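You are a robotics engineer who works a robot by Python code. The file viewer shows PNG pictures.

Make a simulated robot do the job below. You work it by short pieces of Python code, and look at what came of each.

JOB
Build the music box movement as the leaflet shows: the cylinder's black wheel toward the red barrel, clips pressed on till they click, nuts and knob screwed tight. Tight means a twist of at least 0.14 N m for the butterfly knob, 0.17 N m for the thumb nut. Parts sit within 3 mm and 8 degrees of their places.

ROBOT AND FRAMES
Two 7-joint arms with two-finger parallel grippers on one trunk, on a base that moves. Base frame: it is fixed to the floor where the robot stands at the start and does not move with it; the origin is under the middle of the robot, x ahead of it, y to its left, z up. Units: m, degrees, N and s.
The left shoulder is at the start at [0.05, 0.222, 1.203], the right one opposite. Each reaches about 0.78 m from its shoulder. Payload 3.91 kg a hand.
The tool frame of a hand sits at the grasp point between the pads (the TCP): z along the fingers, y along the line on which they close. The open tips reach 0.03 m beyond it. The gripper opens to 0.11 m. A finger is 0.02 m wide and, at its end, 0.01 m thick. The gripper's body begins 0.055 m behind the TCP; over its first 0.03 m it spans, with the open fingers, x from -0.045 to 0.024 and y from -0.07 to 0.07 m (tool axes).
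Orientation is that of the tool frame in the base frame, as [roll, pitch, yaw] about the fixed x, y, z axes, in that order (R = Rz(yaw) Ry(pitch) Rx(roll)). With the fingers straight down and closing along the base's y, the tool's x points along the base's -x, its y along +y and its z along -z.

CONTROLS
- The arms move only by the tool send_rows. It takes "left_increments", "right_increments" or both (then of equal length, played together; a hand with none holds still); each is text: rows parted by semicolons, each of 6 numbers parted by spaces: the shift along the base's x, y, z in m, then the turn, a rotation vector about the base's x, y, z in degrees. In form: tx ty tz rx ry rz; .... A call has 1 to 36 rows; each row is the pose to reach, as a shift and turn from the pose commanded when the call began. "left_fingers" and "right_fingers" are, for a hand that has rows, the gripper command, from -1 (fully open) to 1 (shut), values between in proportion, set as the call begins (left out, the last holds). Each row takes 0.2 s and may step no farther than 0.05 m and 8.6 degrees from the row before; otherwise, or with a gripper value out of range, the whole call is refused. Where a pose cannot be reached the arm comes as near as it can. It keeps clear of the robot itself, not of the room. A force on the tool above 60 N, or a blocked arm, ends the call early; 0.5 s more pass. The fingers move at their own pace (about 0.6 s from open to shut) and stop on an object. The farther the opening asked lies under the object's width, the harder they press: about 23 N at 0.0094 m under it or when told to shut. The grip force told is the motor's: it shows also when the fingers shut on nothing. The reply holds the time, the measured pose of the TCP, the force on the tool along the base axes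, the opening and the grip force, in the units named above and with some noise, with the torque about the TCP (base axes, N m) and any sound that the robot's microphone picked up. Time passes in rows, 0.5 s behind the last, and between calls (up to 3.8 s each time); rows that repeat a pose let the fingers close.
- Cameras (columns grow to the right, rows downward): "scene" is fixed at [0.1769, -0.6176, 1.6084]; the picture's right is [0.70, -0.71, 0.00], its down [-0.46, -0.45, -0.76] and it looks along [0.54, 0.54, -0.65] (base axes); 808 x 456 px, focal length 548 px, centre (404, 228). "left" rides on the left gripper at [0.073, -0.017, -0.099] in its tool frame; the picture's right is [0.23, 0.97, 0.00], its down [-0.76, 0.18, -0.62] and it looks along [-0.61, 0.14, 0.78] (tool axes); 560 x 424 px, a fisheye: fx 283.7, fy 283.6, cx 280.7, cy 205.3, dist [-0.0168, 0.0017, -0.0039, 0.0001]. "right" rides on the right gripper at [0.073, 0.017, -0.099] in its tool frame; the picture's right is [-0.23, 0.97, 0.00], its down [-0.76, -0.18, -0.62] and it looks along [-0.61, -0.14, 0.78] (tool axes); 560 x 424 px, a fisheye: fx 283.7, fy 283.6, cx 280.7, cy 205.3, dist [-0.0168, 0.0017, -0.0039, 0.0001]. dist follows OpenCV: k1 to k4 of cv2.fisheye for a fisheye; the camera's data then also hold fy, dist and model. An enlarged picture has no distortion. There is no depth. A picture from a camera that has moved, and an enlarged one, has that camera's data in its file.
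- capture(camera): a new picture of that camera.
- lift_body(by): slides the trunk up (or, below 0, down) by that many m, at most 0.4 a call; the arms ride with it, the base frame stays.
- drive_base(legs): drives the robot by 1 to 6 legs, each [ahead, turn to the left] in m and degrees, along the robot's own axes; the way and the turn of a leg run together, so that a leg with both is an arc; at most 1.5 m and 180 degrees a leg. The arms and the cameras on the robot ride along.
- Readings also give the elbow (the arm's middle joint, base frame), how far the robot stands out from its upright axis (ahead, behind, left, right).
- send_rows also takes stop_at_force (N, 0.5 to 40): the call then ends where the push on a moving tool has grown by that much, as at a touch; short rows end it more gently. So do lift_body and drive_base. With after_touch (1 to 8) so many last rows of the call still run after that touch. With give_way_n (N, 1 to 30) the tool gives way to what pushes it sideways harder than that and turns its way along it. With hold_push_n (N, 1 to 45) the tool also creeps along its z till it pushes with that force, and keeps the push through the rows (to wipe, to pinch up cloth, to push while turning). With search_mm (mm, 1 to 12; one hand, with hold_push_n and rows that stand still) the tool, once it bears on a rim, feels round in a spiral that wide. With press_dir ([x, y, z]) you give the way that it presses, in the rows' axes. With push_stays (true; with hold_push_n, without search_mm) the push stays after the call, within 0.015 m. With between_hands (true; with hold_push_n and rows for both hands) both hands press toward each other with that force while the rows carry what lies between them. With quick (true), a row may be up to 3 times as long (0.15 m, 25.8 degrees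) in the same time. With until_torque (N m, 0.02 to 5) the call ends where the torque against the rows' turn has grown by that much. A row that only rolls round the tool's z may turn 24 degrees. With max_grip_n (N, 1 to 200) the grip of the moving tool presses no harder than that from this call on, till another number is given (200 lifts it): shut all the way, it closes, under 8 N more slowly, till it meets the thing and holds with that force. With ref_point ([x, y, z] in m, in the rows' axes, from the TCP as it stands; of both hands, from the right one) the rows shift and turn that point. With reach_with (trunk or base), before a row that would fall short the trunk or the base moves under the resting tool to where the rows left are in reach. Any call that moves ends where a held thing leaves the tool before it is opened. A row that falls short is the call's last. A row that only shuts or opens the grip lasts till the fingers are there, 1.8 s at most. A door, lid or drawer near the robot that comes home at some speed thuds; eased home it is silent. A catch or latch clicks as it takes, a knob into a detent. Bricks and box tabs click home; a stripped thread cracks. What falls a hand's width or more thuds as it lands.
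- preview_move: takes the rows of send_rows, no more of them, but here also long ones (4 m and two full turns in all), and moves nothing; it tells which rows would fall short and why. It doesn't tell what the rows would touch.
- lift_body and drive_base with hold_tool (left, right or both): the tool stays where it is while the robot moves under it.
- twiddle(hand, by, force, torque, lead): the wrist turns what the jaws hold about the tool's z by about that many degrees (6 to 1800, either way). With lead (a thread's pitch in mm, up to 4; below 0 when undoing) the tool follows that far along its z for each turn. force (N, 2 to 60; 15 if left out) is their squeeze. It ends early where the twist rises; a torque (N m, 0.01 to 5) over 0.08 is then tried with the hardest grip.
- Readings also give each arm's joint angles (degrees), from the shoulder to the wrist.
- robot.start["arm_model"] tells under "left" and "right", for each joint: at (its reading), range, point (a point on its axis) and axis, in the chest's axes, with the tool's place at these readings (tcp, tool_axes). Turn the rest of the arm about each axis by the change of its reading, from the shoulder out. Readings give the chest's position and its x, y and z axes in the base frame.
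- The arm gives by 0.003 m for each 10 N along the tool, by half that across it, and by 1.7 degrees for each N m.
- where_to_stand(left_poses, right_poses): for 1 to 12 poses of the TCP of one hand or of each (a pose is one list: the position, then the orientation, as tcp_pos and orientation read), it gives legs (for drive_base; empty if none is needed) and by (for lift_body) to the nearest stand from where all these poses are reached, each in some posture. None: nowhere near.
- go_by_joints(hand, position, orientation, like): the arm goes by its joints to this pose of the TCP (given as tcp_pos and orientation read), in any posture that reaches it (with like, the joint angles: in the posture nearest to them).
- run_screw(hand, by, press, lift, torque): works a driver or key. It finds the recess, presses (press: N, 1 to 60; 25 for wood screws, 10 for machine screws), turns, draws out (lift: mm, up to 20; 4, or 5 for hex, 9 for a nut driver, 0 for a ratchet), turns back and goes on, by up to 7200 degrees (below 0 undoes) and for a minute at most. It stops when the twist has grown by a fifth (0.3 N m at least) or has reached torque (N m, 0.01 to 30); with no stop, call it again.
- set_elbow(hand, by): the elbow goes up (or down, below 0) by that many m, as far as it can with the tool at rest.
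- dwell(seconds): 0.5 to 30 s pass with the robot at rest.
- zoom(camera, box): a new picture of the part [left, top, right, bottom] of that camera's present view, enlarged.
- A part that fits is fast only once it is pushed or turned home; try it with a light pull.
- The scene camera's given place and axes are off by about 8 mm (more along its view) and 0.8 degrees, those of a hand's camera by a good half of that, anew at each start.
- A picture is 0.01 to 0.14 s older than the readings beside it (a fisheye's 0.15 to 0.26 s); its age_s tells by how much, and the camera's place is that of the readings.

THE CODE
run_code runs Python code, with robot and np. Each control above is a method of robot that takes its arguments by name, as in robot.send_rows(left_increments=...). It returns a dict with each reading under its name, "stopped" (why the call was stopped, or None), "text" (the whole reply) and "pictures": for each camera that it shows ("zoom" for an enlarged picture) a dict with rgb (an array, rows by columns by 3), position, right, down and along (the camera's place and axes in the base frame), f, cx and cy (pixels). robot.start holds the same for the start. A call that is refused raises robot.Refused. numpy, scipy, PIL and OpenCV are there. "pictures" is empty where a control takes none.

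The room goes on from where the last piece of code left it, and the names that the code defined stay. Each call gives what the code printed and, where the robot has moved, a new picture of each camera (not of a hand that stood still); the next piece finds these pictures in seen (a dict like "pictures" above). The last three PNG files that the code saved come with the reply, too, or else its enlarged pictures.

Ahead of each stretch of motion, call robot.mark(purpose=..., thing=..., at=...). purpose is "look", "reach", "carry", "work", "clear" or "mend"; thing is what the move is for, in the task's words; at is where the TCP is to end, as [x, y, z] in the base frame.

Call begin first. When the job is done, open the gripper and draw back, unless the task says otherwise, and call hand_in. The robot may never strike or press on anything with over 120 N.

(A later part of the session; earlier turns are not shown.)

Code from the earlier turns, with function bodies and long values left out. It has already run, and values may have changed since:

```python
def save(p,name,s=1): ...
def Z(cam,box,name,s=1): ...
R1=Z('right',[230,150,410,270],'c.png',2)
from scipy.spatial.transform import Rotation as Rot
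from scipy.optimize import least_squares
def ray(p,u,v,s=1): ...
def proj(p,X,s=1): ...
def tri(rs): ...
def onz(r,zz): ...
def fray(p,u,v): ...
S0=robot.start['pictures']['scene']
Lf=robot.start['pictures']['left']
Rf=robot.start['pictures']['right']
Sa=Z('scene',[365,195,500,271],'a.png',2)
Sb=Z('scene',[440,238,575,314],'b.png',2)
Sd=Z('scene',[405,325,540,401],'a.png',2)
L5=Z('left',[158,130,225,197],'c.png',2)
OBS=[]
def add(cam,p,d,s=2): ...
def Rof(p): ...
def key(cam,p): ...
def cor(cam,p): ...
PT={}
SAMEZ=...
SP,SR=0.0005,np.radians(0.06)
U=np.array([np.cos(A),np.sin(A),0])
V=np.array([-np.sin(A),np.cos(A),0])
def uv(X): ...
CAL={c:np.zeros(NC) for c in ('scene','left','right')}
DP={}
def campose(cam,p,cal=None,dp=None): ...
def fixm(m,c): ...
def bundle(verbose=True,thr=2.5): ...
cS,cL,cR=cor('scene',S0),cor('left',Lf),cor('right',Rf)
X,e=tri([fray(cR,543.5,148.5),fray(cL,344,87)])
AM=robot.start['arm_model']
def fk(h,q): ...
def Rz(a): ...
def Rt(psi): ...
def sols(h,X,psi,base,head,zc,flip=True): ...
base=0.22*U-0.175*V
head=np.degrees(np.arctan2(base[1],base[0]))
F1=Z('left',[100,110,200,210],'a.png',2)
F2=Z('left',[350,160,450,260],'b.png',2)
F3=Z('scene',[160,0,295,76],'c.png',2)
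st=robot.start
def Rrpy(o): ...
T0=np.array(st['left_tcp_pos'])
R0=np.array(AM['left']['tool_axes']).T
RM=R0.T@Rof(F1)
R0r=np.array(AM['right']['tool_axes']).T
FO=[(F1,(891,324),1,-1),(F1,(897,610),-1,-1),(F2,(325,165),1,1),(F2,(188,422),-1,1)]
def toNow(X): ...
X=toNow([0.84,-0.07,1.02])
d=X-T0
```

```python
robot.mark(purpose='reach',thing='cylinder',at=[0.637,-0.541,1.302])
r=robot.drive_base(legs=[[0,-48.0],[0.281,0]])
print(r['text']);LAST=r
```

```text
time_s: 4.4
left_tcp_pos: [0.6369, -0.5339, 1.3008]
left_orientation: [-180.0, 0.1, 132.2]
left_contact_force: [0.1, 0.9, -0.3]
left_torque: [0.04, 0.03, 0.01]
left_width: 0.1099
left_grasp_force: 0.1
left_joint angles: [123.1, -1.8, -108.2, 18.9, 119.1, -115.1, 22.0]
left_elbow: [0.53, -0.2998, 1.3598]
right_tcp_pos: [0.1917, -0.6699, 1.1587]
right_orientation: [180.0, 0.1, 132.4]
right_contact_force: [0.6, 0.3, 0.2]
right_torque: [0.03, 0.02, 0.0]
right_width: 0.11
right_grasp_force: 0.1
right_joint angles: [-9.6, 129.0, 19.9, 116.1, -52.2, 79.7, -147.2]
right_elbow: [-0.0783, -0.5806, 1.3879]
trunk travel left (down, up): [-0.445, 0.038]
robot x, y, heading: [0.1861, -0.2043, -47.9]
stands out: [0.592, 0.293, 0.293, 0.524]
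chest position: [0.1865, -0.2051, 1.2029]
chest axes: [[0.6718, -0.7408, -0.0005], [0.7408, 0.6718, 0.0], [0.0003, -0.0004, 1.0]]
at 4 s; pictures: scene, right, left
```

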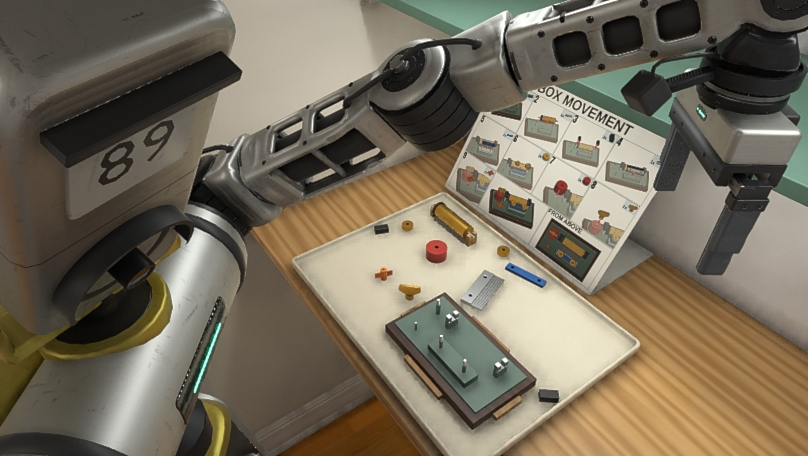

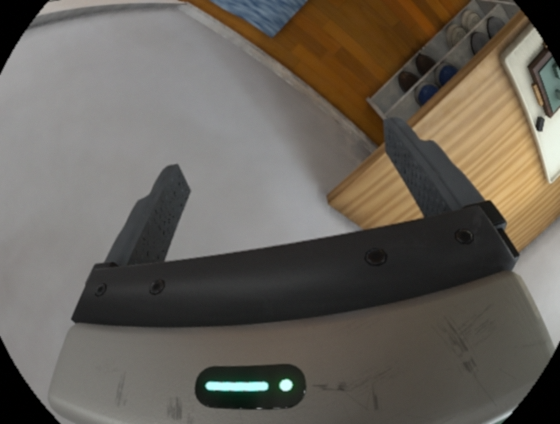

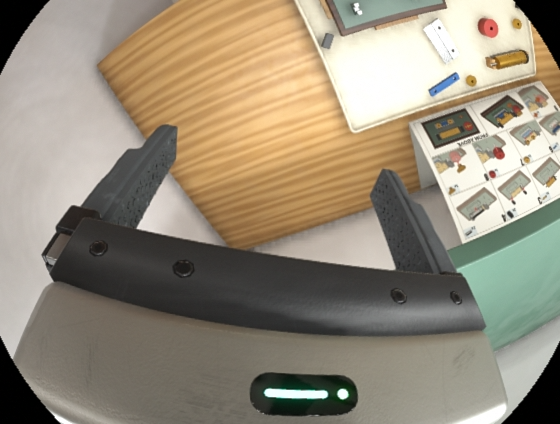

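```python
def fproj(p,X):
    d=np.array(X)-p['position'];x,y,zz=d@p['right'],d@p['down'],d@p['along'];rr=np.hypot(x,y);t=np.arctan2(rr,zz);k=p['dist']
    td=t*(1+k[0]*t**2+k[1]*t**4+k[2]*t**6+k[3]*t**8)
    return np.array([p['cx']+p['f']*td*x/rr,p['cy']+p['fy']*td*y/rr])
def ZX(cam,X,size,name=None,s=2):
    p=cor(cam,robot.capture(camera=cam)['pictures'][cam])
    H,W=p['rgb'].shape[:2]
    c=proj(p,X) if cam=='scene' else fproj(p,X)
    w=size;h=size*456/808 if cam=='scene' else size
    x0=float(np.clip(c[0]-w/2,0,W-w));y0=float(np.clip(c[1]-h/2,0,H-h))
    q=robot.zoom(camera=cam,box=[int(x0),int(y0),int(x0+w),int(y0+h)])['pictures']['zoom']
    if name: save(q,name,s)
    return q
READ=[('start',st),('drive',r)]
M1=Z('left',[415,10,535,100],'a.png',2)
M2=Z('left',[315,0,405,55],'b.png',2)
M3=Z('scene',[640,160,808,285],'c.png',2)
```

```text
at 4 s; pictures: a.png, b.png, c.png
```

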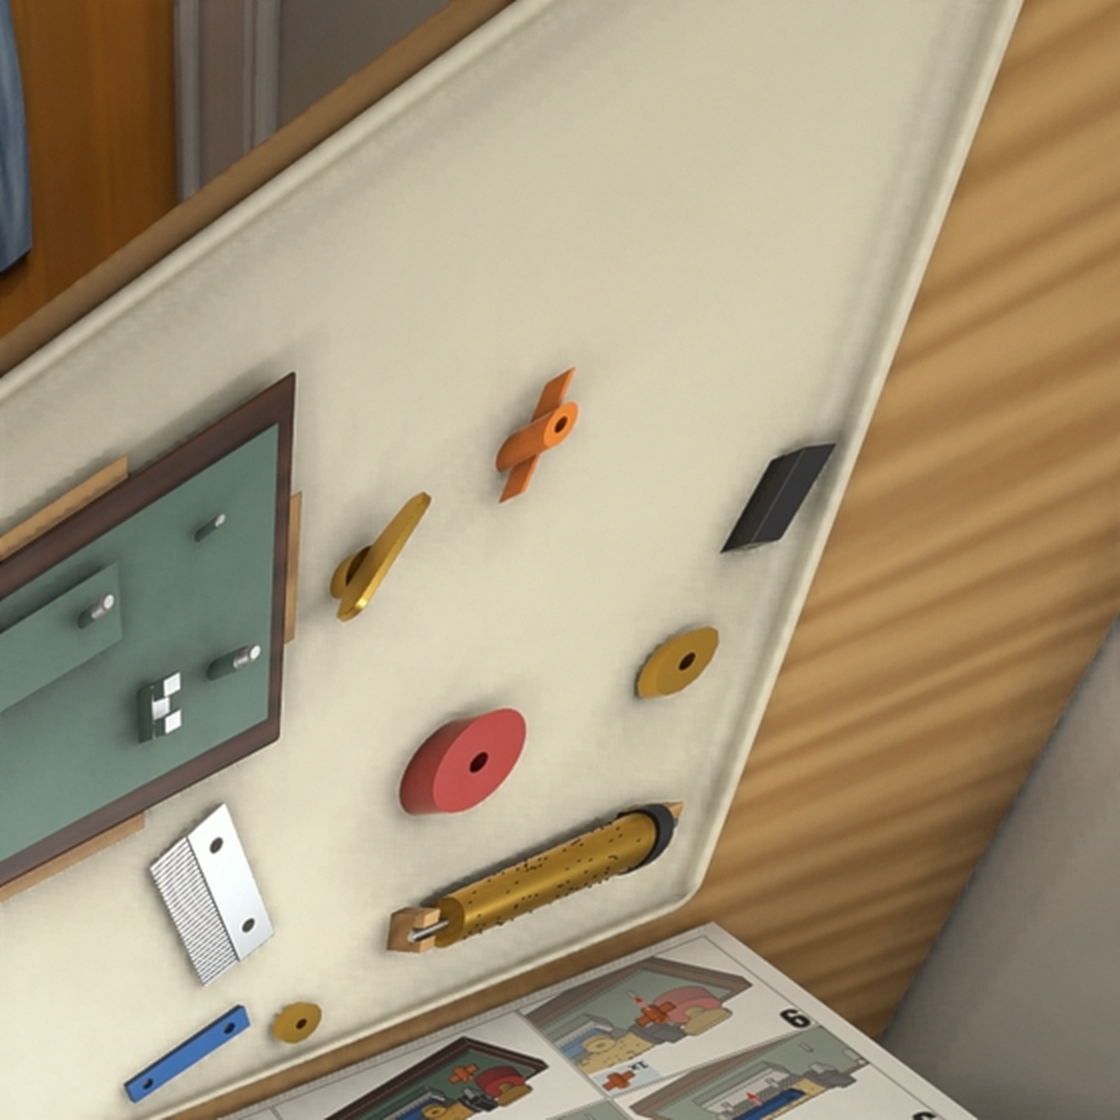

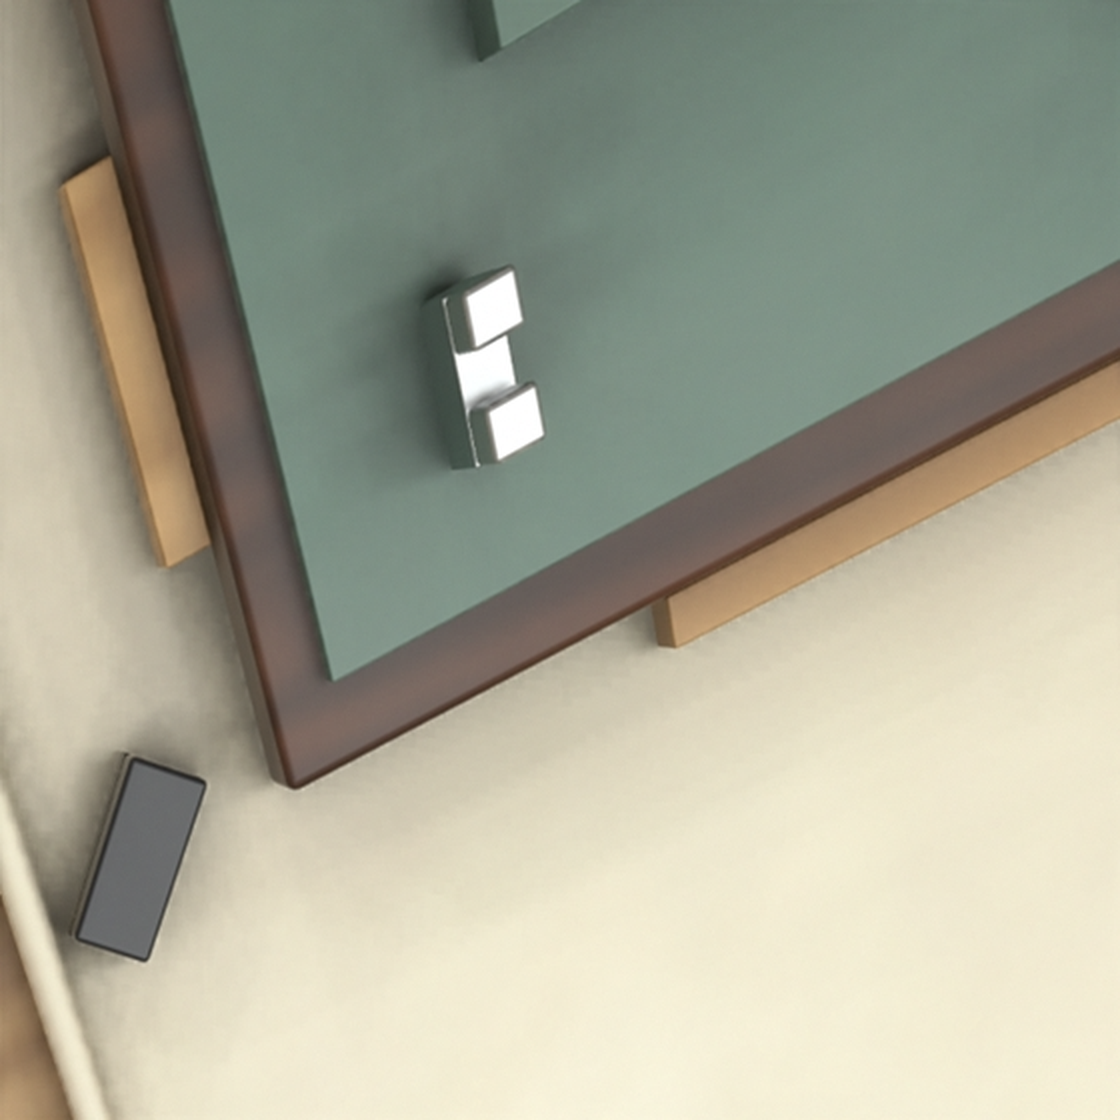

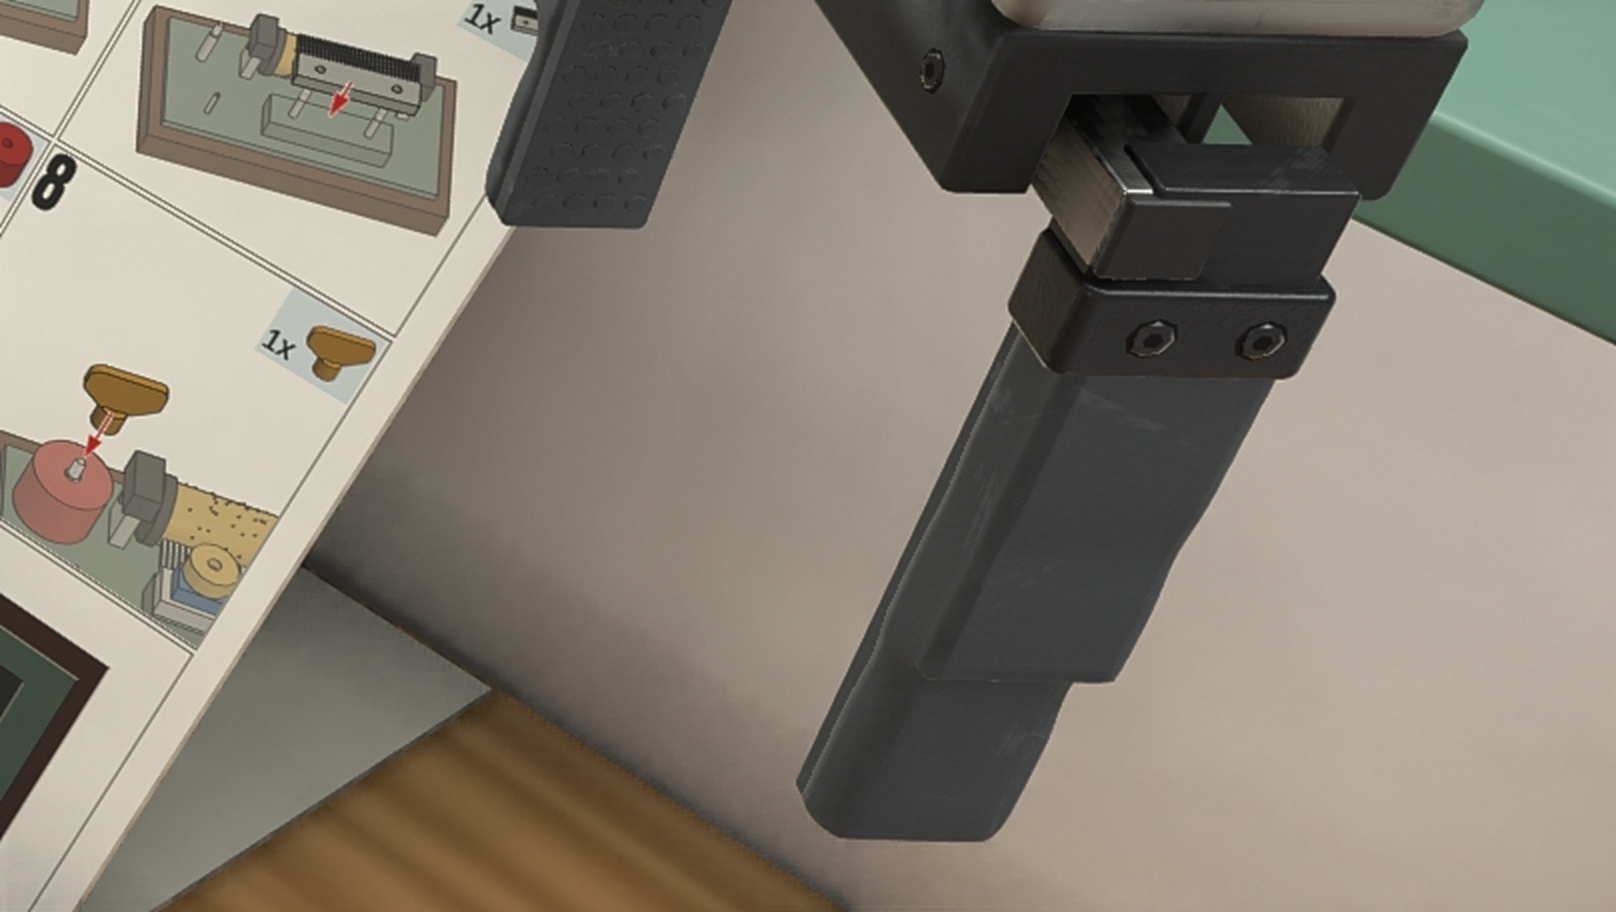

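```python
add('left',M1,dict(fan=(560,425),nut1=(687,661),barrel=(479,762),nut2=(301,1023),barA=(230,1028),barB=(148,1083),combA=(216,845),combB=(249,925),pin=(220,519),studL=(108,600),arbor=(255,651),bLf=(172,683),bLb=(173,720),plateFL=(278,423),plateBL=(267,720)))
add('left',M2,dict(bRf=(494,307),bRb=(515,423),plateBR=(333,681),benchBR=(500,47),c2a=(208,780),c2b=(148,964),c2c=(74,938),c2d=(133,755)))
PM=np.array([0.073,-0.017,-0.099])
az=np.arctan2(-0.017,0.073);tilt=np.radians(38.55)
al=np.array([-np.sin(tilt)*np.cos(az),-np.sin(tilt)*np.sin(az),np.cos(tilt)]);ri=np.array([-np.sin(az),np.cos(az),0]);RM=np.array([ri,np.cross(al,ri),al]).T
print(RM)
def nat(p,px,s=2): return np.array([((px[0]+.5)/s-.5-p['cx'])/p['f'],((px[1]+.5)/s-.5-p['cy'])/p['f']])
TOBS=[('left',p,None,nat(p,px),sx,sy*0.055) for p,px,sx,sy in FO]
TOBS+=[('scene',F3,F1,nat(F3,(511,593)),1,.055),('scene',F3,F1,nat(F3,(645,550)),-1,.055),('scene',M3,M1,nat(M3,(502,226)),1,.055),('scene',M3,M1,nat(M3,(643,229)),-1,.055)]
TREAD={key('left',F1):[np.array(st['left_tcp_pos'])],key('left',M1):[np.array(LAST['left_tcp_pos'])]}
def toolpose(p,dp=None):
    if '_R' not in p: p['_R']=Rof(p)
    if dp is None: dp=DP.get(key('left',p),np.zeros(6))
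    R=Rot.from_rotvec(dp[3:]).as_matrix()@p['_R']@RM.T
    return p['position']+dp[:3]-R@PM,R
print(toolpose(M1)[0]-LAST['left_tcp_pos'],Rot.from_matrix(toolpose(M1)[1]).as_euler('xyz',degrees=True))
FG=np.array([0.0096,0.0,0.03])
def bundle(verbose=True,thr=2.5):
    global FG
    names=sorted({o[2] for o in OBS})
    for n in names:
        if n not in PT:
            o=[o for o in OBS if o[2]==n][0];PT[n]=onz(ray(cor(o[0],o[1]),o[3],o[4]),0.89)
    keys=sorted({key(o[0],o[1]) for o in OBS if o[0]!='scene'})
    cams=['scene','left','right'];ni={n:i for i,n in enumerate(names)}
    G={}
    for o in OBS: G.setdefault(key(o[0],o[1]),[]).append(o)
    GG=[(k,v[0][0],v[0][1],np.array([ni[o[2]] for o in v]),np.array([[(o[3]-o[1]['cx'])/o[1]['f'],(o[4]-o[1]['cy'])/o[1]['f']] for o in v]),np.array([o[1]['f'] for o in v])) for k,v in G.items()]
    x0=np.concatenate([CAL[c][:6] for c in cams]+[FG]+[DP.get(k,np.zeros(6)) for k in keys]+[PT[n] for n in names])
    nk=len(keys);P0=np.array([PT[n] for n in names]);n0=21
    def res(x,det=False):
        C=x[:18].reshape(3,6);fg=x[18:21];D=x[n0:n0+6*nk].reshape(nk,6);P=x[n0+6*nk:].reshape(-1,3);out=[];ex=[]
        for k,cam,p,idx,m,f in GG:
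            c=C[cams.index(cam)]
            o,R=campose(cam,p,c,D[keys.index(k)] if cam!='scene' else np.zeros(6))
            q=(P[idx]-o)@R;e=(q[:,:2]/q[:,2:]-m)*f[:,None]
            sig=np.sqrt(0.4**2+(0.00006*f/q[:,2])**2)
            out.append((e/sig[:,None]).ravel())
            for t in TREAD.get(k,[]): ex.append((toolpose(p,D[keys.index(k)])[0]-t)/SP)
            if det:
                for i,ee,sg in zip(idx,e,sig):
                    if np.hypot(*ee)/sg>thr: print('  big',cam,np.array(k[1:4]),names[i],np.round(ee,1))
        if det: print('rms',np.sqrt(np.mean(np.concatenate(out)**2)))
        for cam,p,ph,m,sx,y in TOBS:
            Xt=np.array([fg[1]+sx*fg[0],y,fg[2]])
            if cam=='left':
                q=Rot.from_rotvec(C[1,3:]).as_matrix().T@(RM.T@(Xt-PM)-C[1,:3])
            else:
                t,R=toolpose(ph,D[keys.index(key('left',ph))]);o,Rc=campose('scene',p,C[0],np.zeros(6));q=(t+R@Xt-o)@Rc
            e=(q[:2]/q[2]-m)*q[2];out.append(e/0.0002)
            if det and verbose: print('  finger',cam,np.round(e*1000,2))
        out+=ex
        out.append((fg-[0.0096,0,0.03])/[0.0005,0.0003,0.0005])
        out.append(C[0]/np.array([.005,.005,.008,.008,.008,.008]))
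        for i in (1,2): out.append(C[i]/np.array([.003,.003,.004,.005,.005,.005]))
        out.append((D/np.array([SP]*3+[SR]*3)).ravel())
        for g in SAMEZ:
            zz=P[[ni[n] for n in g if n in ni],2]
            if len(zz): out.append((zz-zz.mean())/0.0001)
        out.append((P-P0).ravel()/0.5)
        return np.concatenate(out)
    s=least_squares(res,x0,x_scale=0.001,max_nfev=20)
    x=s.x;FG=x[18:21]
    for i,c in enumerate(cams): CAL[c]=x[6*i:6*i+6]
    for i,k in enumerate(keys): DP[k]=x[n0+6*i:n0+6+6*i]
    for n,P in zip(names,x[n0+6*nk:].reshape(-1,3)): PT[n]=P
    cov=np.linalg.pinv(s.jac.T@s.jac);sd=np.sqrt(np.diag(cov))
    res(x,True);print('FG',FG)
    for i,c in enumerate(cams): print(c,np.round(CAL[c]*1000,1),'+-',np.round(sd[6*i:6*i+6]*1000,1))
    if verbose:
        for k in keys: print(k[0],np.array(k[1:4]),np.round(DP[k]*1000,2))
        for i,n in enumerate(names):
            if verbose is True or n in verbose: print(n,PT[n],np.round(sd[n0+6*nk+3*i:][:3]*1000,1))
SR=np.radians(0.1)
bundle()
```

```text
[[ 0.2268 -0.7617 -0.607 ]
 [ 0.9739  0.1774  0.1413]
 [ 0.     -0.6232  0.7821]]
[-0.0001  0.0005  0.0001] [-179.9488    0.0723  132.2759]
  big left [ 0.5751 -0.4907  1.3998] c2a [-1.1  0.5]
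rms 0.7363135148467168
  finger left [ 0.15 -0.01]
  finger left [0.05 0.07]
  finger left [-0.19 -0.06]
  finger left [-0.18  0.02]
  finger scene [ 0.02 -0.08]
  finger scene [-0.03 -0.05]
  finger scene [-0.04 -0.04]
  finger scene [-0.11 -0.05]
FG [0.0096 0.0001 0.03  ]
scene [ 4.   9.6 -0.4  0.3 -5.9  2.3] +- [1.  0.8 0.8 1.  1.3 1. ]
left [ 1.4  2.   2.6  8.4 -7.3  0.2] +- [0.2 0.5 0.5 1.7 1.3 1.1]
right [-0.7  6.4  1.5  0.7 -0.9  3.1] +- [1.3 1.4 0.9 2.9 2.7 2. ]
left [0.4738 0.097  1.4002] [-0.06  0.29  0.25 -2.4  -1.02  0.01]
left [ 0.5751 -0.4907  1.3998] [ 0.05 -0.19  0.21  2.17  0.02 -0.76]
right [ 0.2752 -0.2893  1.2584] [ 0.15 -0.06  0.09  0.16  0.05 -0.36]
arbor [ 0.6515 -0.2288  0.9244] [0.7 0.4 0.9]
bLb [ 0.6546 -0.2638  0.9188] [0.7 0.4 0.9]
bLf [ 0.6406 -0.2614  0.9188] [0.7 0.4 0.9]
bRb [ 0.635  -0.3781  0.9188] [0.7 0.4 0.9]
bRf [ 0.6208 -0.3755  0.9188] [0.7 0.4 0.9]
barA [ 0.8451 -0.2451  0.8762] [0.9 0.5 1.1]
barB [ 0.8504 -0.3007  0.8762] [0.9 0.5 1.1]
barrel [ 0.7735 -0.1156  0.8918] [1.1 0.9 1.3]
benchBL [ 0.6116 -0.272   0.904 ] [0.7 0.4 0.9]
benchBR [ 0.5961 -0.3599  0.9039] [0.7 0.4 0.9]
benchFL [ 0.5844 -0.2671  0.9039] [0.7 0.4 0.9]
benchFR [ 0.5691 -0.3551  0.9039] [0.7 0.4 0.9]
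c1a [0.7408 0.0264 0.8812] [0.8 0.5 0.9]
c1b [0.7643 0.0124 0.8812] [0.9 0.5 0.9]
c1c [0.7574 0.0008 0.8813] [0.8 0.5 0.9]
c1d [0.7337 0.0149 0.8813] [0.8 0.5 0.9]
c2a [ 0.6536 -0.4329  0.8812] [0.7 0.5 0.9]
c2b [ 0.672  -0.4544  0.8812] [0.7 0.5 0.9]
c2c [ 0.6611 -0.4631  0.8813] [0.7 0.5 0.9]
c2d [ 0.6431 -0.4416  0.8813] [0.7 0.5 0.9]
combA [ 0.7328 -0.2347  0.8772] [0.8 0.5 1. ]
combB [ 0.7877 -0.225   0.8773] [0.8 0.5 1. ]
fan [ 0.659  -0.0873  0.8924] [0.7 0.5 0.9]
nut1 [ 0.7926 -0.0184  0.8817] [0.9 0.5 1. ]
nut2 [ 0.8673 -0.2064  0.8817] [1.  0.5 1. ]
pin [ 0.5992 -0.2269  0.9094] [0.7 0.4 0.9]
plateBL [ 0.6872 -0.2089  0.8909] [0.7 0.4 0.9]
plateBR [ 0.652  -0.4101  0.891 ] [0.7 0.4 0.9]
plateFL [ 0.5856 -0.1912  0.891 ] [0.7 0.4 0.9]
plateFR [ 0.5505 -0.3923  0.8909] [0.7 0.4 0.9]
studL [ 0.5941 -0.2858  0.9316] [0.6 0.4 0.9]
studR [ 0.5845 -0.3409  0.9316] [0.7 0.4 0.9]
at 4 s; pictures: none, as the robot has not moved
```

```python
def SR_(p,u,v,s=2): return ray(cor('scene',p),u,v,s)
def LR(p,u,v,s=2): return ray(cor('left',p),u,v,s)
def below(r,X):
    o,d=r;t=((X[:2]-o[:2])@d[:2])/(d[:2]@d[:2]);return o+t*d
aR,e=tri([SR_(Sa,1303,508),LR(M1,411,938)]);print('axle R end',aR,e)
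aL=onz(LR(L5,618,972),aR[2]);print('axle L end',aL,np.linalg.norm(aL-aR),np.degrees(np.arctan2(*(aL-aR)[1::-1])))
ax=(aL-aR)/np.linalg.norm(aL-aR);cC=(aL+aR)/2;print('centre',cC)
print('face R',(onz(SR_(Sa,1236,452),aR[2])-cC)@ax,'wheel outer',(onz(LR(L5,524,945),aR[2])-cC)@ax)
print('wheel dia',np.linalg.norm(onz(LR(L5,558,840),aR[2])-onz(LR(L5,488,1044),aR[2])),'cyl dia',np.linalg.norm(onz(LR(L5,508,838),aR[2])-onz(LR(L5,451,1014),aR[2])))
X=onz(SR_(Sb,247,729),PT['combA'][2]);print('tray',below(SR_(Sb,245,769),X))
X=onz(SR_(Sb,1230,573),PT['barA'][2]);print('tray',below(SR_(Sb,1224,607),X))
print('tray',below(SR_(Sa,127,477),PT['c1d']))
X=onz(SR_(Sd,1113,509),PT['bRf'][2]);print('slot floor',below(SR_(Sd,1104,566),X))
bL=(PT['bLf']+PT['bLb'])/2;bR=(PT['bRf']+PT['bRb'])/2;print(bL,bR,np.linalg.norm(bL-bR),np.degrees(np.arctan2(*(bL-bR)[1::-1])))
for px in ((1073,472),(1113,509),(1153,485),(1114,446),(1158,417),(1198,451),(1238,428),(1198,391)): print(uv(onz(SR_(Sd,*px),bR[2]))-uv(bR))
for n in ('studL','studR','arbor','pin','benchBL'): print(n,uv(PT[n])-uv((bL+bR)/2))
```

```text
axle R end [ 0.8506 -0.1457  0.8865] [0.0003, 0.0003]
axle L end [ 0.8721 -0.0231  0.8865] 0.12445474734117845 80.02023742497462
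centre [ 0.8614 -0.0844  0.8865]
face R -0.04456534940234002 wheel outer 0.047803590665172715
wheel dia 0.04270367250660607 cyl dia 0.036500602257415936
tray [ 0.714  -0.2277  0.8685]
tray [ 0.8437 -0.3133  0.8688]
tray [0.7336 0.015  0.8688]
slot floor [ 0.617  -0.3784  0.9069]
[ 0.6476 -0.2626  0.9188] [ 0.6279 -0.3768  0.9188] 0.11589738732257764 80.19398338960166
[-0.0108  0.0036  0.    ]
[-0.0105 -0.0034 -0.    ]
[-0.0041 -0.0036  0.    ]
[-0.004   0.0035  0.    ]
[0.0035 0.0035 0.    ]
[ 0.004  -0.0032  0.    ]
[ 0.0104 -0.0036  0.    ]
[0.0103 0.0034 0.    ]
studL [-0.0487  0.0261  0.0128]
studR [-0.0489 -0.0298  0.0128]
arbor [-0.0017  0.0919  0.0057]
pin [-0.0536  0.085  -0.0094]
benchBL [-0.0338  0.0426 -0.0148]
at 4 s; pictures: none, as the robot has not moved
```

```python
from scipy.interpolate import BSpline
def fing(w): return float(np.clip(1-2*w/0.11,-1,1))
def psiof(R): return np.degrees(np.arctan2(-R[0,1],R[1,1]))
CMD=np.r_[toolpose(M1)[0],psiof(toolpose(M1)[1])]
LOG=[]
def show(r,full=False):
    global LAST
    LAST=r;LOG.append(r)
    if full: print('\n'.join(l for l in r['text'].split('\n') if not l.startswith(('right_','chest','stands','trunk'))))
    else:
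        known=('right_','chest','stands','trunk','left_','robot x','time_s')
        print('t',r['time_s'],'tcp',r['left_tcp_pos'],r['left_orientation'],'F',r['left_contact_force'],'w',r['left_width'],'g',r['left_grasp_force'],'stop',r['stopped'],[l for l in r['text'].split('\n') if not l.startswith(known)])
def path(wps,v=0.2,w=38,nmin=2):
    P=np.array([CMD]+[np.array(x,float) for x in wps]);k=min(2,len(P)-1)
    kn=np.r_[[0]*k,np.linspace(0,1,len(P)-k+1),[1]*k];C=BSpline(kn,P,k)(np.linspace(0,1,600))
    d=np.diff(C,axis=0);dt=np.maximum(np.linalg.norm(d[:,:3],axis=1)/v,abs(d[:,3])/w)+1e-9;T=np.r_[0,np.cumsum(dt)]
    n=max(nmin,int(np.ceil(T[-1]/0.2+1.7)))
    wt=np.ones(n);
    for i,f in enumerate((0.35,0.8)):
        if i<n: wt[i]=min(wt[i],f);wt[-1-i]=min(wt[-1-i],f)
    s=np.cumsum(wt)/wt.sum()*T[-1]
    return np.array([np.interp(s,T,C[:,j]) for j in range(4)]).T
def rows(Q,tilt=None):
    out=[]
    for i,q in enumerate(Q):
        d=q-CMD;rv=np.array([0,0,d[3]])
        if tilt is not None: rv=(Rot.from_rotvec(np.r_[tilt,0]*(i+1)/len(Q),degrees=True)*Rot.from_rotvec(rv,degrees=True)).as_rotvec(degrees=True)
        out.append(f"{d[0]:.5f} {d[1]:.5f} {d[2]:.5f} {rv[0]:.3f} {rv[1]:.3f} {rv[2]:.3f}")
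    return ';'.join(out)
def go(wps,width=None,v=0.2,w=38,hold=0,tilt=None,full=False,**kw):
    global CMD
    Q=path(wps,v,w);Q=np.vstack([Q]+[Q[-1]]*hold)
    if width is not None: kw['left_fingers']=fing(width)
    r=robot.send_rows(left_increments=rows(Q,tilt),**kw);show(r,full)
    if r['stopped']: CMD=np.r_[r['left_tcp_pos'],Q[-1][3]]
    else: CMD=Q[-1].copy()
    return r
def grip(width,n=2,**kw):
    r=robot.send_rows(left_increments=';'.join(['0 0 0 0 0 0']*n),left_fingers=fing(width),**kw);show(r);return r
W=[[0.68,-0.36,1.08,-70],[0.78,-0.17,0.98,-95],[cC[0],cC[1],0.965,-99.9]]
Q=path(W);print(len(Q));print(np.array([uv(q[:3]) for q in Q]))
pv=robot.preview_move(left_increments=rows(Q))['text'];print(pv)
if 'every row' in pv:
    robot.mark(purpose='reach',thing='cylinder',at=W[-1][:3])
    go(W,width=0.05,full=True)
```

```text
18
[[ 0.7182 -0.41    1.2905]
 [ 0.7199 -0.3904  1.2666]
 [ 0.7222 -0.3656  1.2371]
 [ 0.7248 -0.3403  1.208 ]
 [ 0.7279 -0.3145  1.1794]
 [ 0.7315 -0.288   1.1515]
 [ 0.7357 -0.2609  1.1243]
 [ 0.7406 -0.2329  1.0981]
 [ 0.7466 -0.2038  1.0734]
 [ 0.7539 -0.1734  1.0507]
 [ 0.7632 -0.1412  1.0315]
 [ 0.7749 -0.1078  1.0159]
 [ 0.7884 -0.0744  1.002 ]
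 [ 0.8037 -0.041   0.99  ]
 [ 0.8208 -0.0079  0.98  ]
 [ 0.8397  0.0249  0.9719]
 [ 0.8559  0.0507  0.9668]
 [ 0.8633  0.0619  0.965 ]]
every row is in reach
time_s: 8.5
left_tcp_pos: [0.8602, -0.084, 0.9655]
left_orientation: [-179.7, 0.2, 80.3]
left_contact_force: [0.4, 0.2, 0.0]
left_torque: [-0.03, 0.0, 0.01]
left_width: 0.0505
left_grasp_force: 0.1
left_joint angles: [106.8, 86.5, -117.2, 77.9, 93.5, -80.2, -61.1]
left_elbow: [0.6246, 0.0778, 1.2017]
left joints allow a turn about the tool's z of: [110.0, -230.0]
robot x, y, heading: [0.1864, -0.2047, -47.9]
at 8 s; pictures: scene, left
```

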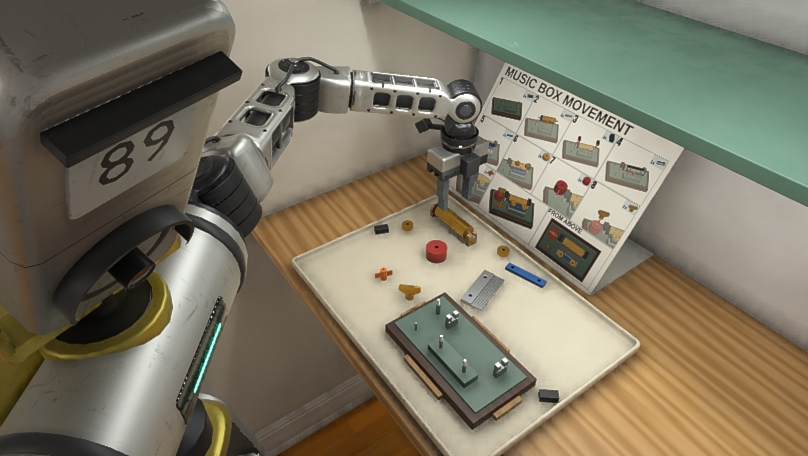

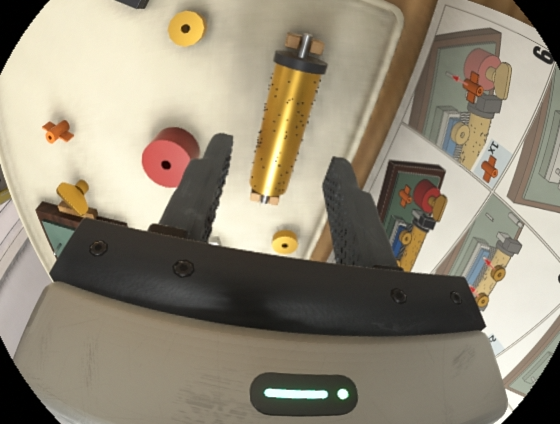

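```python
N1=Z('left',[135,10,375,260],'a.png',2)
N2=Z('left',[35,105,195,225],'b.png',2)
N3=Z('left',[215,125,360,260],'c.png',2)
```

```text
at 8 s; pictures: a.png, b.png, c.png
```

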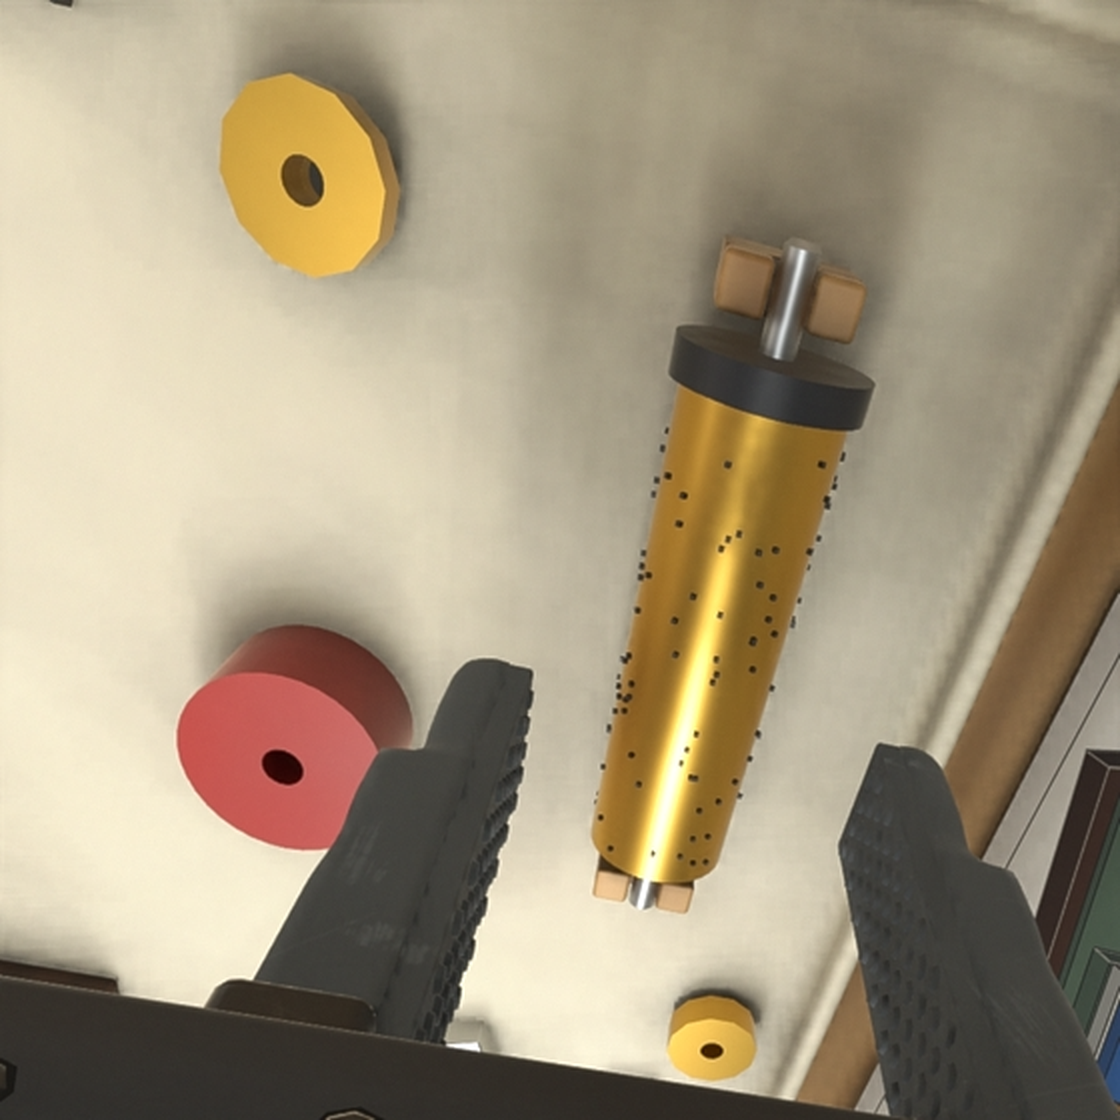

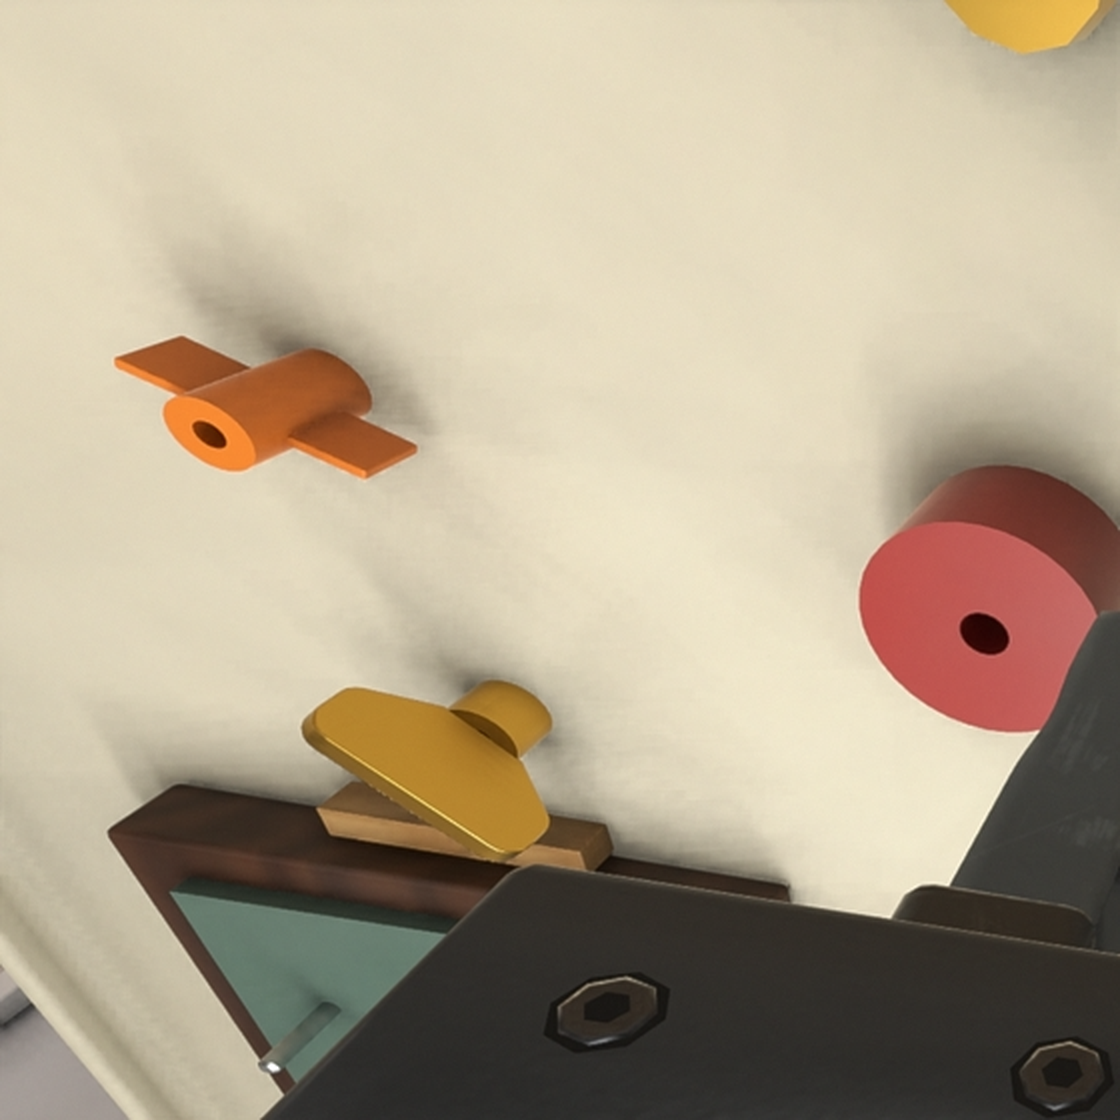

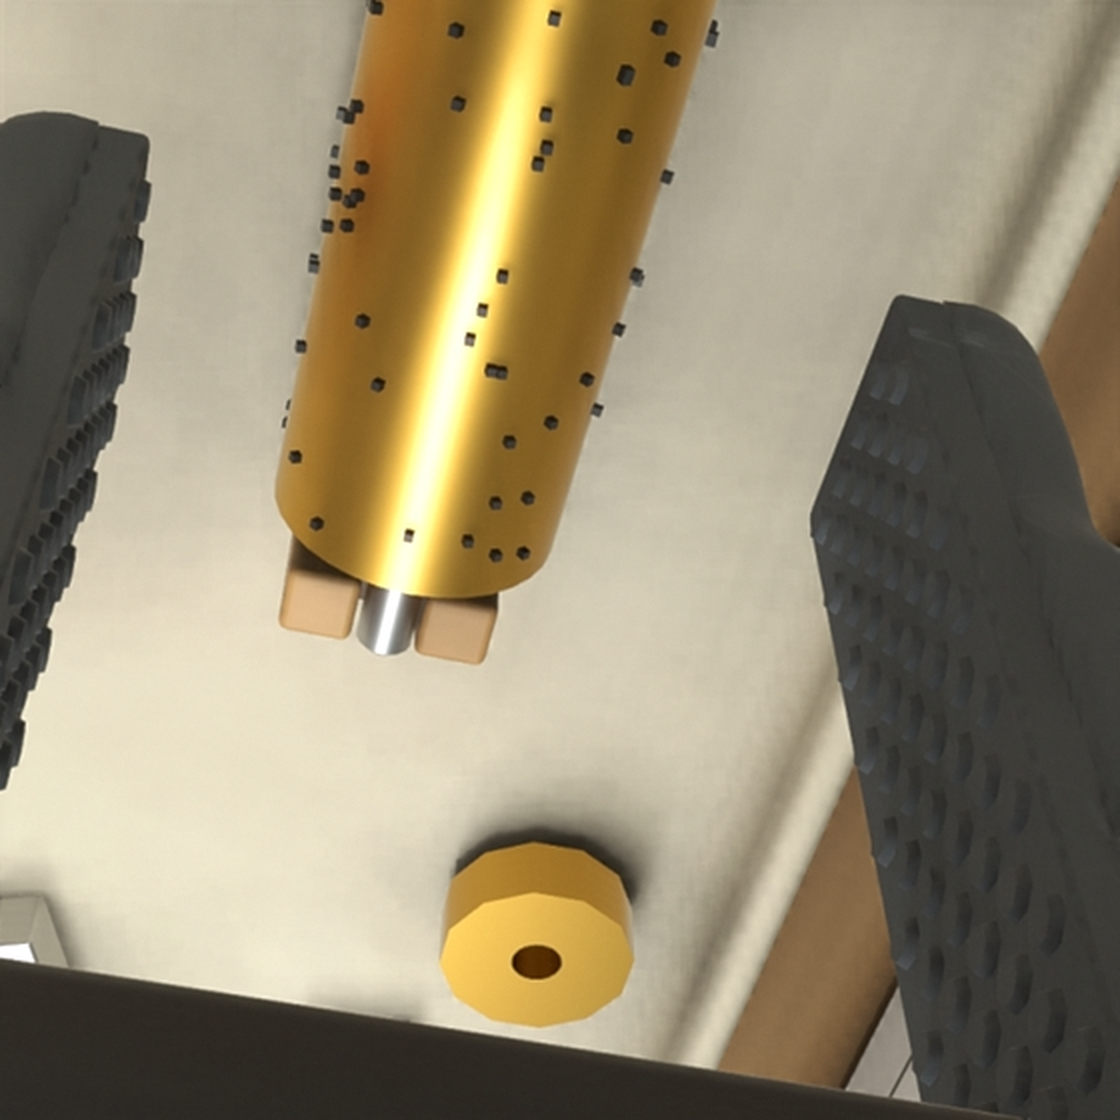

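```python
add('left',N1,dict(nut1=(302.5,180),barrel=(283,767),nut2=(711.5,1051),crLf=(743,283),crLb=(836,309)))
add('left',N2,dict(fan=(209.5,434),barrel=(984,634),plateFL=(171,892),pin=(270,1068)))
add('left',N3,dict(nut2=(536,962),crRf=(319,602),crRb=(455,627)))
add('scene',Sa,dict(crRf=(1246,486),crRb=(1314,452)))
add('left',L5,dict(crLf=(583,936),crLb=(564,1011)))
SAMEZ.append(['crRf','crRb','crLf','crLb'])
def tread(p): TREAD[key('left',p)]=[np.array(LAST['left_tcp_pos'])]
tread(N1)
bundle()
def TP(p):
    t,R=toolpose(p);return t,psiof(R),np.degrees(R[:2,2])
print(TP(N1),CMD)
def cylfit(rs):
    def f(x):
        c=np.array([x[0],-0.0844,x[1]]);a=np.array([np.cos(x[2]),np.sin(x[2]),0])
        return [abs((o-c)@np.cross(d,a))/np.linalg.norm(np.cross(d,a))-x[3] for o,d in rs]
    s=least_squares(f,[0.861,0.886,np.radians(80),0.015],x_scale=0.001);return s.x,s.fun
x,e=cylfit([LR(N1,679,388),LR(N1,846,433),LR(N3,277,485),LR(N3,552,540),SR_(Sa,970,127),SR_(Sa,1290,385),SR_(Sa,845,243),SR_(Sa,1180,515)]);print(x,np.degrees(x[2]),e)
cC=np.array([x[0],-0.0844,x[1]]);ax=np.array([np.cos(x[2]),np.sin(x[2]),0])
def alongax(r,c,a):
    o,d=r;M=np.array([a,-d]).T;return np.linalg.lstsq(M,o-c,rcond=None)[0][0]
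up=np.array([0,0,1.])
print('axleR',alongax(SR_(Sa,1303,508),cC,ax),'faceR',alongax(SR_(Sa,1236,452),cC,ax),'axleL',alongax(LR(N1,803,241),cC,ax),'wheel out',alongax(LR(N1,781,356),cC,ax),'wheel in',alongax(LR(N1,761,411),cC+up*.017,ax))
print('cradle',((PT['crRf']+PT['crRb'])/2-cC)@ax,((PT['crLf']+PT['crLb'])/2-cC)@ax)
print('wheel dia',np.linalg.norm(onz(LR(N1,678,329),cC[2])-onz(LR(N1,875,385),cC[2])),'axle dia',np.linalg.norm(onz(LR(N1,761,351),cC[2])-onz(LR(N1,797,359),cC[2])))
```

```text
big left [ 0.5751 -0.4907  1.3998] c2a [-1.   0.6]
rms 0.7559291118534326
  finger left [0.25 0.06]
  finger left [0.18 0.13]
  finger left [-0.34 -0.11]
  finger left [-0.35 -0.04]
  finger scene [-0.06 -0.14]
  finger scene [-0.07 -0.1 ]
  finger scene [-0.11 -0.1 ]
  finger scene [-0.2  -0.08]
FG [ 0.0096 -0.      0.03  ]
scene [ 2.   9.9 -1.9  0.  -2.8  2.2] +- [0.9 0.7 0.7 0.8 0.9 0.8]
left [ 1.5  1.8  2.2  5.3 -7.6  0.3] +- [0.2 0.4 0.5 1.3 1.1 1. ]
right [-0.1  5.4  2.3 -0.1 -2.7  3.9] +- [1.2 1.3 0.9 2.8 2.7 1.9]
left [0.4738 0.097  1.4002] [ 0.13  0.31 -0.35 -1.18 -0.27 -0.29]
left [ 0.5751 -0.4907  1.3998] [ 0.2  -0.58  0.21  2.13  0.92 -2.2 ]
left [ 0.8563 -0.0092  1.0638] [-0.15  0.59  0.83 -1.92  1.71  0.08]
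right [ 0.2752 -0.2893  1.2584] [ 0.14 -0.04  0.07  0.04 -0.02 -0.58]
arbor [ 0.6527 -0.229   0.9225] [0.3 0.3 0.7]
bLb [ 0.6559 -0.2642  0.9167] [0.4 0.3 0.7]
bLf [ 0.6418 -0.2617  0.9168] [0.4 0.3 0.7]
bRb [ 0.636  -0.3788  0.9167] [0.4 0.4 0.7]
bRf [ 0.6217 -0.3762  0.9167] [0.4 0.4 0.7]
barA [ 0.8473 -0.2457  0.874 ] [0.4 0.4 0.7]
barB [ 0.8527 -0.3015  0.874 ] [0.4 0.4 0.7]
barrel [ 0.775  -0.1162  0.8903] [0.4 0.4 0.7]
benchBL [ 0.6127 -0.2723  0.9018] [0.4 0.4 0.7]
benchBR [ 0.597  -0.3604  0.9017] [0.4 0.4 0.7]
benchFL [ 0.5854 -0.2673  0.9017] [0.4 0.4 0.7]
benchFR [ 0.5699 -0.3556  0.9017] [0.4 0.4 0.7]
c1a [0.743  0.0268 0.8789] [0.4 0.4 0.7]
c1b [0.7666 0.0127 0.8789] [0.4 0.4 0.7]
c1c [0.7596 0.0011 0.879 ] [0.4 0.4 0.7]
c1d [0.7358 0.0152 0.879 ] [0.4 0.4 0.7]
c2a [ 0.6547 -0.4339  0.8789] [0.4 0.4 0.7]
c2b [ 0.6731 -0.4555  0.8789] [0.5 0.4 0.7]
c2c [ 0.6623 -0.4642  0.879 ] [0.5 0.4 0.7]
c2d [ 0.6441 -0.4425  0.879 ] [0.5 0.4 0.7]
combA [ 0.7345 -0.2351  0.875 ] [0.4 0.4 0.7]
combB [ 0.7897 -0.2255  0.875 ] [0.4 0.4 0.7]
crLb [ 0.8779 -0.0291  0.8923] [0.4 0.4 0.7]
crLf [ 0.8633 -0.0266  0.8923] [0.4 0.4 0.7]
crRb [ 0.8576 -0.1434  0.8923] [0.4 0.4 0.7]
crRf [ 0.8433 -0.1409  0.8923] [0.4 0.4 0.7]
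fan [ 0.6605 -0.0873  0.8903] [0.3 0.4 0.6]
nut1 [ 0.7951 -0.0182  0.8793] [0.4 0.4 0.7]
nut2 [ 0.87   -0.2068  0.8793] [0.4 0.4 0.7]
pin [ 0.6004 -0.227   0.907 ] [0.4 0.4 0.7]
plateBL [ 0.6887 -0.2092  0.8887] [0.4 0.3 0.7]
plateBR [ 0.653  -0.411   0.8888] [0.4 0.4 0.7]
plateFL [ 0.5866 -0.1913  0.8889] [0.4 0.4 0.7]
plateFR [ 0.5511 -0.3928  0.8887] [0.4 0.4 0.7]
studL [ 0.595  -0.2861  0.9295] [0.4 0.4 0.7]
studR [ 0.5853 -0.3413  0.9295] [0.4 0.4 0.7]
(array([ 0.8599, -0.0839,  0.966 ]), np.float64(-99.76531062555253), array([-0.3598, -0.2617])) [  0.8614  -0.0844   0.965  -99.9   ]
[0.8613 0.8879 1.3968 0.0144] 80.02798091622873 [-0.0001 -0.0001 -0.     -0.0001  0.0004 -0.0001  0.0004 -0.0002]
axleR -0.06464104993940427 faceR -0.047470922771852005 axleL 0.06410128921990813 wheel out 0.048804657671610595 wheel in 0.043354604528233594
cradle -0.058744792113973404 0.05728866547703246
wheel dia 0.03293697875763923 axle dia 0.005929787874037581
at 8 s; pictures: none, as the robot has not moved
```

```python
tgt=[CMD[0]+0.0012,CMD[1]-0.0007,0.9085,-100.0]
robot.mark(purpose='reach',thing='cylinder',at=tgt[:3])
go([tgt],v=0.1)
grip(0.0,3)
G1=Z('left',[170,0,410,250],'a.png',2)
print(TP(G1))
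G1s=ZX('scene',cC,135,'b.png')
```

```text
t 9.9 tcp [0.864, -0.0856, 0.9091] [-179.8, 0.1, 80.4] F [0.2, 0.2, 0.0] w 0.0505 g 0.0 stop None ["left joints allow a turn about the tool's z of: [110.0, -230.0]"]
t 10.8 tcp [0.8601, -0.0844, 0.9092] [-179.2, 0.1, 79.8] F [-6.9, 0.0, -0.2] w 0.0281 g 22.8 stop None ["left joints allow a turn about the tool's z of: [110.0, -230.0]"]
(array([ 0.8603, -0.0839,  0.9088]), np.float64(-100.1539888347988), array([-0.6871,  0.0368]))
at 11 s; pictures: scene, left, a.png, b.png
```

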